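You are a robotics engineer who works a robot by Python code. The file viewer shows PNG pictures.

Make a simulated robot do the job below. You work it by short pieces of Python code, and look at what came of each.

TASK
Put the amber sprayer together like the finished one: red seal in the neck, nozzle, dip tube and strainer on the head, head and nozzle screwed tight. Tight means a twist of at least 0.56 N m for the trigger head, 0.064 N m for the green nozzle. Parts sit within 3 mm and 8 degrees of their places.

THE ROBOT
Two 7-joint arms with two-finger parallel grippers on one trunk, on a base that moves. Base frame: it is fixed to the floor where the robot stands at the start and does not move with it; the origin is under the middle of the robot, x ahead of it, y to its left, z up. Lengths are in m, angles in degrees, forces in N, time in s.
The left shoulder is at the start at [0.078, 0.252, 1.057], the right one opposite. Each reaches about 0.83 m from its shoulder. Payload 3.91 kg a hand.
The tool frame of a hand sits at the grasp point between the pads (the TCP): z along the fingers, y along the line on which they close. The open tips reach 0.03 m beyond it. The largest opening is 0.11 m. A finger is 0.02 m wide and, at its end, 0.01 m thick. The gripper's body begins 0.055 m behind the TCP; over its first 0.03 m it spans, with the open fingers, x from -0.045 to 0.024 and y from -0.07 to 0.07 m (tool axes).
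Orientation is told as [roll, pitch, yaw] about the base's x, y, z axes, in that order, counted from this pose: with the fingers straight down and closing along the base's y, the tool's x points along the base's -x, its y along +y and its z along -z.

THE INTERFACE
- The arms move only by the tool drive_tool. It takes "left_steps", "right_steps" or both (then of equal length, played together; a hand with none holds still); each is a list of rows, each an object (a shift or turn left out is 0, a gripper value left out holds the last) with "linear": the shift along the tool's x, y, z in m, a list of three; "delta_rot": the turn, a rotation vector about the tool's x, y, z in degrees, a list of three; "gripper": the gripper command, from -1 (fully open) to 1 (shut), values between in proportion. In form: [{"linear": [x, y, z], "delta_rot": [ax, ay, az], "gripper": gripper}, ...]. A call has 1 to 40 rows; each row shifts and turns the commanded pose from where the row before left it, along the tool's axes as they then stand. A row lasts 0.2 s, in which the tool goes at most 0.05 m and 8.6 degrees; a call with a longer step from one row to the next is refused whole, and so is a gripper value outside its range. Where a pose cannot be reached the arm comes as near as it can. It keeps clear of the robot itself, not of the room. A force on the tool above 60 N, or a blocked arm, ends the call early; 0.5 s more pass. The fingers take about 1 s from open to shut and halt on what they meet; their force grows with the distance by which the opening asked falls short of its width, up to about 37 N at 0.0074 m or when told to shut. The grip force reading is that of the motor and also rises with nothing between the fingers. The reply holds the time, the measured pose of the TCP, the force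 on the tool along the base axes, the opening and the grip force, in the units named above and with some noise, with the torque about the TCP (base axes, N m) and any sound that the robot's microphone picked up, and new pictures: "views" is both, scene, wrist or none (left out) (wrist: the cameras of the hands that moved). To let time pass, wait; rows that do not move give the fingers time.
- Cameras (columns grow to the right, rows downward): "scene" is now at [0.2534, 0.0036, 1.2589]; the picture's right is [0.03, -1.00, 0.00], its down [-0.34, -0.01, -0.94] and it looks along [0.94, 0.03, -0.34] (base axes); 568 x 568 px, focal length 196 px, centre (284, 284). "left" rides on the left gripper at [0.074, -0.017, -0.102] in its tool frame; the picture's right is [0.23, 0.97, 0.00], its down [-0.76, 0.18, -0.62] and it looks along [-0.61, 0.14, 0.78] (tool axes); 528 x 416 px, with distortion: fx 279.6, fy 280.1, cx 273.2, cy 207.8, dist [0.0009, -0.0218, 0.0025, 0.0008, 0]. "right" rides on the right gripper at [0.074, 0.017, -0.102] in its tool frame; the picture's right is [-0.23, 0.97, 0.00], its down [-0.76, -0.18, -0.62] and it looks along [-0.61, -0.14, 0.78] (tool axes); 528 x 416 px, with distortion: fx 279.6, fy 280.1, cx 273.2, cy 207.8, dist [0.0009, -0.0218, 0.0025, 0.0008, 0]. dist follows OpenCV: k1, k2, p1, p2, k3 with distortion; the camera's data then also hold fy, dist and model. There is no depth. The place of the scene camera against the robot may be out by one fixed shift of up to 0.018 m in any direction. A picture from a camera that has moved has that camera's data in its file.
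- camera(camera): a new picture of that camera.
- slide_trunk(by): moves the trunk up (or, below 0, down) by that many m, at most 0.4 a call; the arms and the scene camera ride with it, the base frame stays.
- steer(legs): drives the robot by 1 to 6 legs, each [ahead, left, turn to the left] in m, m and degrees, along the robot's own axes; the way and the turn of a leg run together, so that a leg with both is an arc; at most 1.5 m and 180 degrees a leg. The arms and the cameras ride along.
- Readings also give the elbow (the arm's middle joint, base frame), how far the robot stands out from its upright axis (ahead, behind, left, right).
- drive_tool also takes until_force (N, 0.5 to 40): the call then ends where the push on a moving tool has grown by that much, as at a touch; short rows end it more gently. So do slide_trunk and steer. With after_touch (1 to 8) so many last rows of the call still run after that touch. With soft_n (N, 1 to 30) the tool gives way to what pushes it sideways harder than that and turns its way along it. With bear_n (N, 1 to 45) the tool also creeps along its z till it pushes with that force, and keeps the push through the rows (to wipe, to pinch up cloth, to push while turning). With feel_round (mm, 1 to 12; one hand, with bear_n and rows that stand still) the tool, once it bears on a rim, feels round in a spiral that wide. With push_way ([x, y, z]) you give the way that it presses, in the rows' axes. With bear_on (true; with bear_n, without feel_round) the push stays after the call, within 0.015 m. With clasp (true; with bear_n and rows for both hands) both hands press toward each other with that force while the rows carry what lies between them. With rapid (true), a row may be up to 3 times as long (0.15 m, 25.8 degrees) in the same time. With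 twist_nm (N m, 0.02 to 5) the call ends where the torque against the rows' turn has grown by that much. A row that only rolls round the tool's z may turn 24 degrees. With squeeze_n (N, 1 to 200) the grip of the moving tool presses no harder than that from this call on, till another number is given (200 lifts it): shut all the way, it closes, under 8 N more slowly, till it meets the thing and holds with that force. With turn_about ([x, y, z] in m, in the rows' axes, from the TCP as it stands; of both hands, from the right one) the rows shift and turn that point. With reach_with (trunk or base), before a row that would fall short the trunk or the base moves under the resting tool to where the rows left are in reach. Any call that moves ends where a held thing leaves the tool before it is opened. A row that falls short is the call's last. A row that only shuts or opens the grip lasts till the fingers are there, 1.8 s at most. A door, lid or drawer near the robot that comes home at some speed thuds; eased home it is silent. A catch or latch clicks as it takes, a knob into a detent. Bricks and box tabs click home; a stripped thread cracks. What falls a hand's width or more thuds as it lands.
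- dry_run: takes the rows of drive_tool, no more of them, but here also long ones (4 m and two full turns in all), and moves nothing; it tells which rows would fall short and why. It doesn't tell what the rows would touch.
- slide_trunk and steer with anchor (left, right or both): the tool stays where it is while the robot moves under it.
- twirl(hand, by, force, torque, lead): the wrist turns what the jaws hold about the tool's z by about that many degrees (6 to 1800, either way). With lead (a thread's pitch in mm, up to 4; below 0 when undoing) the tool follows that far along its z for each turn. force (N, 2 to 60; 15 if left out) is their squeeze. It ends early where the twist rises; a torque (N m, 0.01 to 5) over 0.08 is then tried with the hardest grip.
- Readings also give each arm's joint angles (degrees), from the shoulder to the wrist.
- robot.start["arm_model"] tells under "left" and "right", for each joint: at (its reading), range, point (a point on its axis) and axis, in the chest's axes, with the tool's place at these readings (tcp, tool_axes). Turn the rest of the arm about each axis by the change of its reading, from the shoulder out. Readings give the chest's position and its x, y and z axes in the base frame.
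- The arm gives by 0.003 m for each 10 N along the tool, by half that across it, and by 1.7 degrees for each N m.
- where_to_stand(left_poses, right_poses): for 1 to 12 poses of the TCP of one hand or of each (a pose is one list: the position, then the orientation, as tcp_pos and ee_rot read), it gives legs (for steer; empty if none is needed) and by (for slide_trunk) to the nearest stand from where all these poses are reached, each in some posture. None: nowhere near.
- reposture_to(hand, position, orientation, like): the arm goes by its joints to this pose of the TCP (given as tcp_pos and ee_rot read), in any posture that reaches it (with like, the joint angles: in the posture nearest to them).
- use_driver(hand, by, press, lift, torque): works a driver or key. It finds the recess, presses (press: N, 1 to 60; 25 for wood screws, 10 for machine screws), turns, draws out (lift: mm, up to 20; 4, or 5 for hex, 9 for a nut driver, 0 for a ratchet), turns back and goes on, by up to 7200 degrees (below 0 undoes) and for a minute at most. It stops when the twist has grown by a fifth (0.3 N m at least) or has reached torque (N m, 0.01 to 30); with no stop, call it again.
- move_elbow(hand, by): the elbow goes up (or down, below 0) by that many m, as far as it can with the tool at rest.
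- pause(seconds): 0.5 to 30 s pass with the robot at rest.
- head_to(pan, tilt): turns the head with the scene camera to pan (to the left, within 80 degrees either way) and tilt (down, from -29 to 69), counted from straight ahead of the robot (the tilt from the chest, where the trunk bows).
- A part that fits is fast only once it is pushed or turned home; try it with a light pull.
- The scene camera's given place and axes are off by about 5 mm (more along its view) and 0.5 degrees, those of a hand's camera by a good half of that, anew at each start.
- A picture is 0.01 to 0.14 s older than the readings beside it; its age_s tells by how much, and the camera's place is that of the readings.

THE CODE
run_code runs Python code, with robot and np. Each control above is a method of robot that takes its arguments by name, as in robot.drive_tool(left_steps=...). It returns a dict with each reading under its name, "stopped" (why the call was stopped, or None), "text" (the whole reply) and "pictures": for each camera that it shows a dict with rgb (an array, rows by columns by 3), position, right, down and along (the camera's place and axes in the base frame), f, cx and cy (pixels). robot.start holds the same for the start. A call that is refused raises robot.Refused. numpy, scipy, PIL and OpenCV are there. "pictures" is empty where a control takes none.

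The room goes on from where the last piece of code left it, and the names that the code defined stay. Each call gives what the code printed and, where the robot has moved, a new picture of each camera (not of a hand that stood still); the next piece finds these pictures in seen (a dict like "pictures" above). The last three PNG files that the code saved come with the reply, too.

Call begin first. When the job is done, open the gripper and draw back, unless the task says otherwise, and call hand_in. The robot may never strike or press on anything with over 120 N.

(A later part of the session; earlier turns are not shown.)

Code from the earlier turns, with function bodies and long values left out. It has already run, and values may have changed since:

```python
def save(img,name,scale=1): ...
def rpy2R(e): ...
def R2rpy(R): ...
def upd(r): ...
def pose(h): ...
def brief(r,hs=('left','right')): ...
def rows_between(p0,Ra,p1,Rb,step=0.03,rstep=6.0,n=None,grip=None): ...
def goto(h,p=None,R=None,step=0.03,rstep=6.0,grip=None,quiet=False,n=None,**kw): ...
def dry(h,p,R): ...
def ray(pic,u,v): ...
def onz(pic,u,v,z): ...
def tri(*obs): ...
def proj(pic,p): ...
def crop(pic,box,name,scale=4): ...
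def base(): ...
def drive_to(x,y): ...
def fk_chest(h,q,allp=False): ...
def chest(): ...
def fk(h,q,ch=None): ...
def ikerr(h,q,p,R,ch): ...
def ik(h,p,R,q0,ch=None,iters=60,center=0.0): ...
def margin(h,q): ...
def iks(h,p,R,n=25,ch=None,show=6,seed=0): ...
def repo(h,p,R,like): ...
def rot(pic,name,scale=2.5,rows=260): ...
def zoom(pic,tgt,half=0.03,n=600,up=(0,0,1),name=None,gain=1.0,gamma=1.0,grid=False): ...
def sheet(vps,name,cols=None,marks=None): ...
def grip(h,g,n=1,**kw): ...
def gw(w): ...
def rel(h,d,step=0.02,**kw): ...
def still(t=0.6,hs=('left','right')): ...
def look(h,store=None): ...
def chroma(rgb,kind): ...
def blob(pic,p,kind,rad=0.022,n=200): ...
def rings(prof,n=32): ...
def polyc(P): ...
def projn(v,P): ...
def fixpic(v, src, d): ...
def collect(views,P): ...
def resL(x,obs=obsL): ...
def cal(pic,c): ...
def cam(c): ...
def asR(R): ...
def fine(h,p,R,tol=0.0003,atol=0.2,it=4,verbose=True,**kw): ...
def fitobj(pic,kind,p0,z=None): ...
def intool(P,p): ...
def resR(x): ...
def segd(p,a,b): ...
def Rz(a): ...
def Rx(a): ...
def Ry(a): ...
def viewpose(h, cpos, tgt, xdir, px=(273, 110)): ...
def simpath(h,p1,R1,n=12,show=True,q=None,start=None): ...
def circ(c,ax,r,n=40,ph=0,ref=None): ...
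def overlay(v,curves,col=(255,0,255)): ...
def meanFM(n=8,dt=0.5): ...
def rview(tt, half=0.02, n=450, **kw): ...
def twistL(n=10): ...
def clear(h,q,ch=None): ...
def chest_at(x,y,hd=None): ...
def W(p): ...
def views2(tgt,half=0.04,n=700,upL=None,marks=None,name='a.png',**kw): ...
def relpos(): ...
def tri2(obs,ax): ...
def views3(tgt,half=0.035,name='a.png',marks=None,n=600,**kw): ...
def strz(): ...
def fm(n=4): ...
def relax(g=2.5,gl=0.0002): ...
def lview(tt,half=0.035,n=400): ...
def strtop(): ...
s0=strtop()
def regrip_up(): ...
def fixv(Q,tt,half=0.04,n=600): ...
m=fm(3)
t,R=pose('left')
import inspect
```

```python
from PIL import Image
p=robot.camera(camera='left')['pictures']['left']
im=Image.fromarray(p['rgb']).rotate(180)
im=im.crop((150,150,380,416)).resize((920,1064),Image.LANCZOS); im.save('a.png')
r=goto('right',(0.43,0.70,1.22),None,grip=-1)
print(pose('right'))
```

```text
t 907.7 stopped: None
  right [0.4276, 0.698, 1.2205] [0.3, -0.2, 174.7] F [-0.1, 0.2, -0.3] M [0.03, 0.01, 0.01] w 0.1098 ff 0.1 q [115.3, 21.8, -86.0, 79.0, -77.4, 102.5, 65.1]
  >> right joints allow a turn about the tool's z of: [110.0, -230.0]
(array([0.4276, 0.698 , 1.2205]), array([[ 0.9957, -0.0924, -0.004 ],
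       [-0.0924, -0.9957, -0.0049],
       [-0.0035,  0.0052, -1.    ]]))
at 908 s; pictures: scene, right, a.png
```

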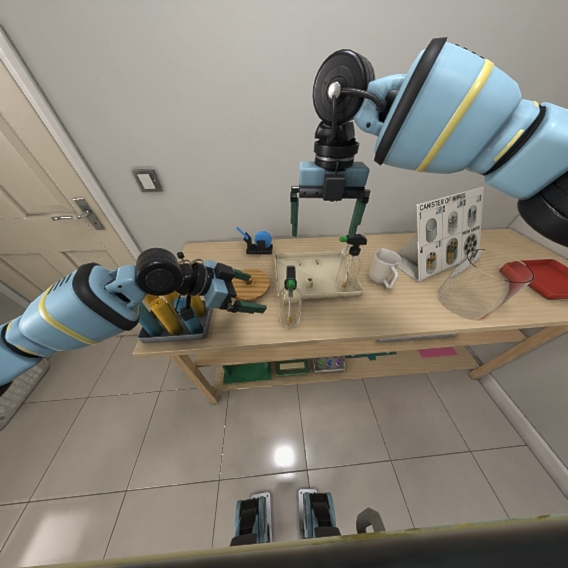

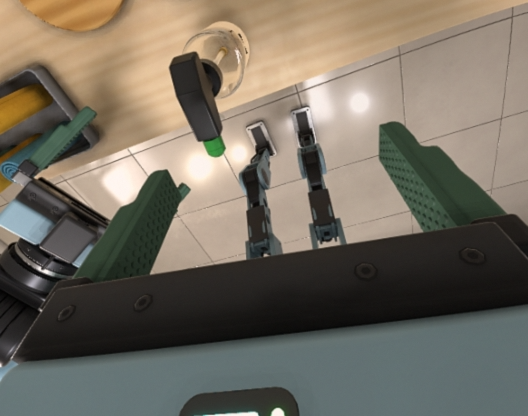

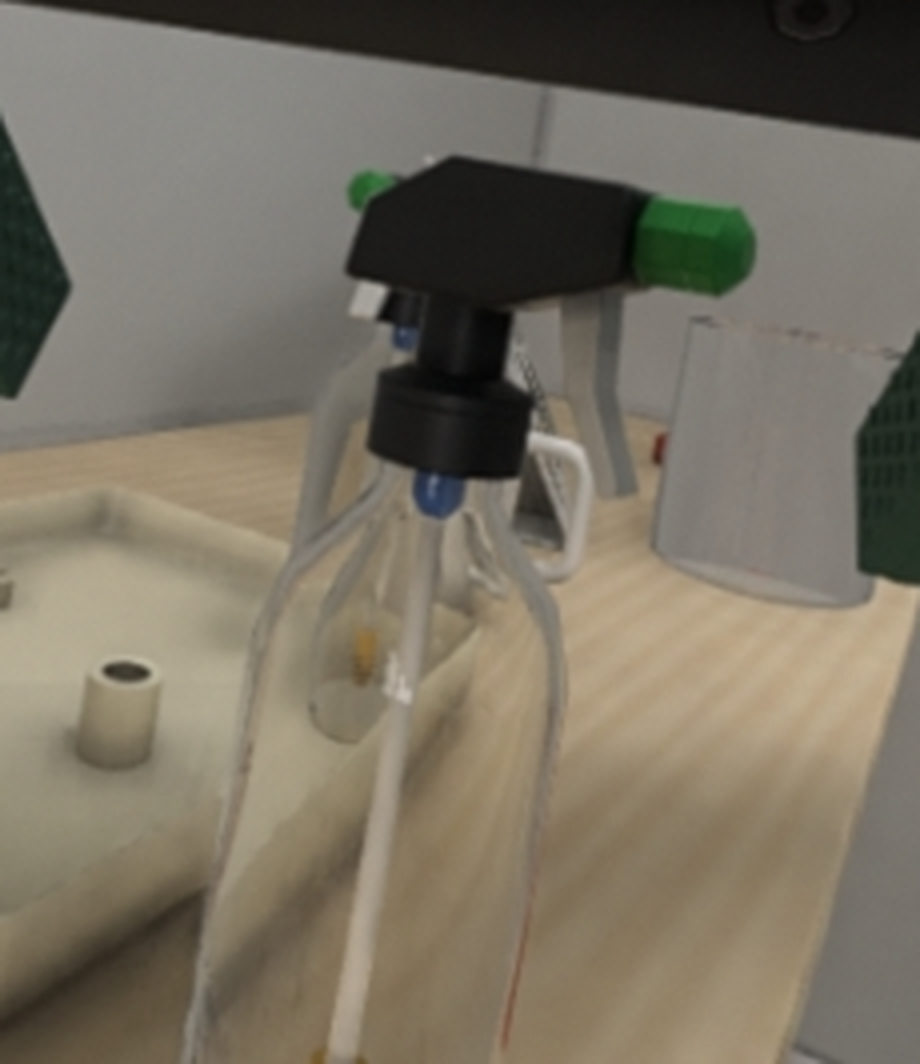

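```python
r=goto('left',(0.34,0.92,1.13),[0,-52,-68])
r=robot.steer(legs=[[-0.18,0,0]]); upd(r); brief(r)
r=robot.pause(seconds=2); upd(r); brief(r)
p=robot.camera(camera='scene')['pictures']['scene']
im=Image.fromarray(p['rgb']).crop((200,170,400,330)).resize((1000,800),Image.LANCZOS); im.save('a.png')
```

```text
t 909.0 stopped: None
  left [0.3411, 0.9192, 1.128] [-0.1, -52.1, -67.6] F [0.2, -0.6, 0.2] M [0.0, -0.01, -0.01] w 0.1095 ff 0.1 q [70.3, 54.4, -55.9, 125.5, 84.8, -55.1, -4.1]
  >> left joints allow a turn about the tool's z of: [160.0, -180.0]
t 911.1 stopped: None
  left [0.1621, 0.916, 1.1279] [-0.4, -51.9, -67.4] F [-0.3, 1.1, 0.1] M [-0.02, -0.02, -0.05] w 0.1095 ff 0.0 q [70.3, 54.3, -55.9, 125.3, 84.9, -55.1, -4.2]
  right [0.2485, 0.6964, 1.2186] [0.4, -0.3, 174.7] F [-0.7, -0.8, -0.9] M [0.04, 0.01, 0.02] w 0.1098 ff 0.0 q [115.4, 21.6, -86.0, 78.8, -77.4, 102.6, 65.0]
t 913.1 stopped: None
  left [0.1615, 0.9168, 1.1272] [-0.3, -52.1, -67.5] F [-0.4, -1.0, -0.1] M [0.02, 0.04, 0.03] w 0.1095 ff 0.1 q [70.3, 54.3, -55.9, 125.3, 84.9, -55.1, -4.2]
  right [0.247, 0.6968, 1.219] [0.4, -0.3, 174.7] F [-0.4, 0.7, 0.4] M [0.01, 0.02, -0.03] w 0.1098 ff 0.1 q [115.4, 21.6, -86.0, 78.8, -77.4, 102.6, 65.0]
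at 913 s; pictures: scene, right, left, a.png
```

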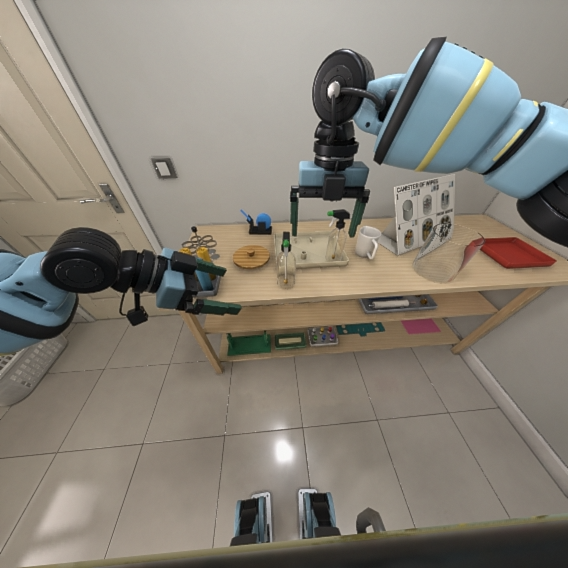

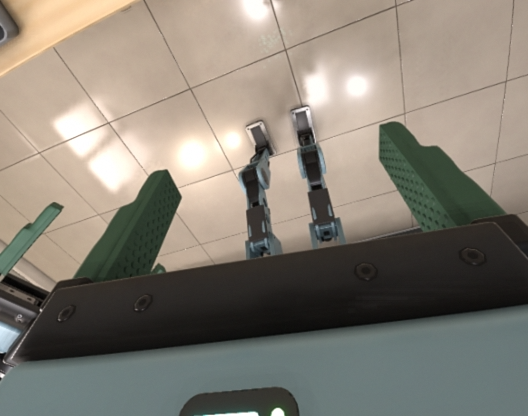

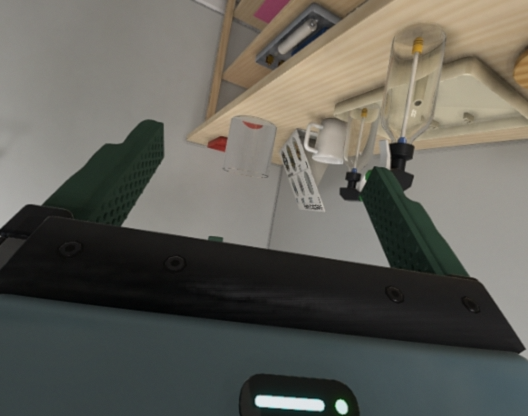

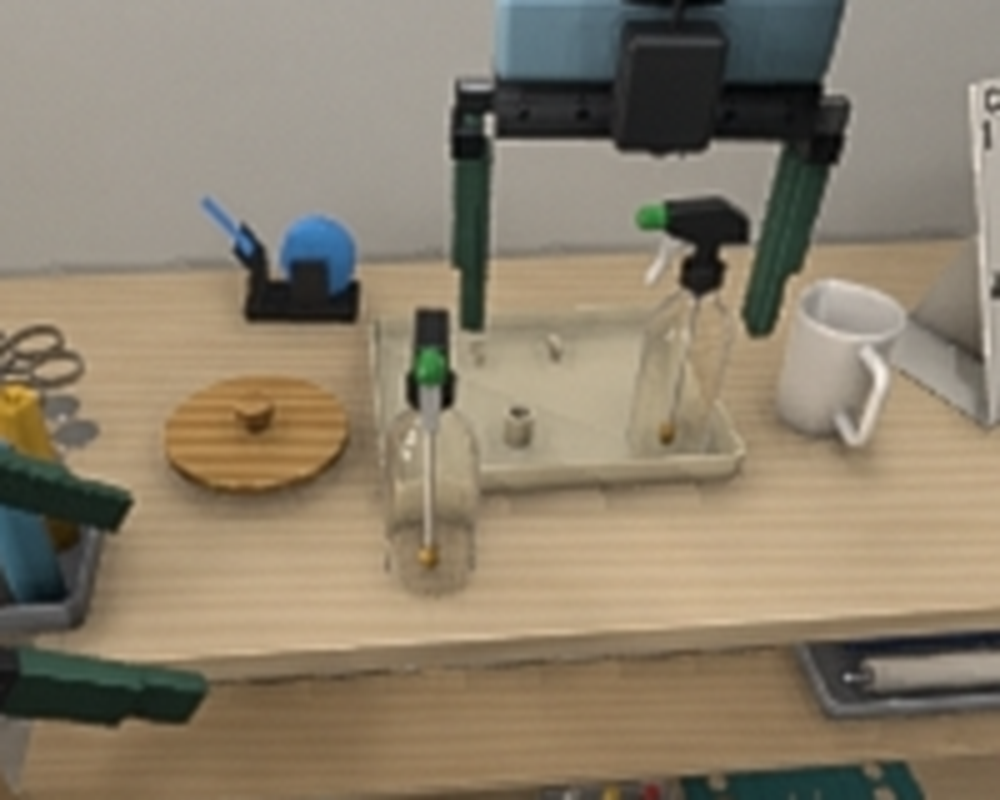

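Request:
hand_in()

```text
Handed in.
```

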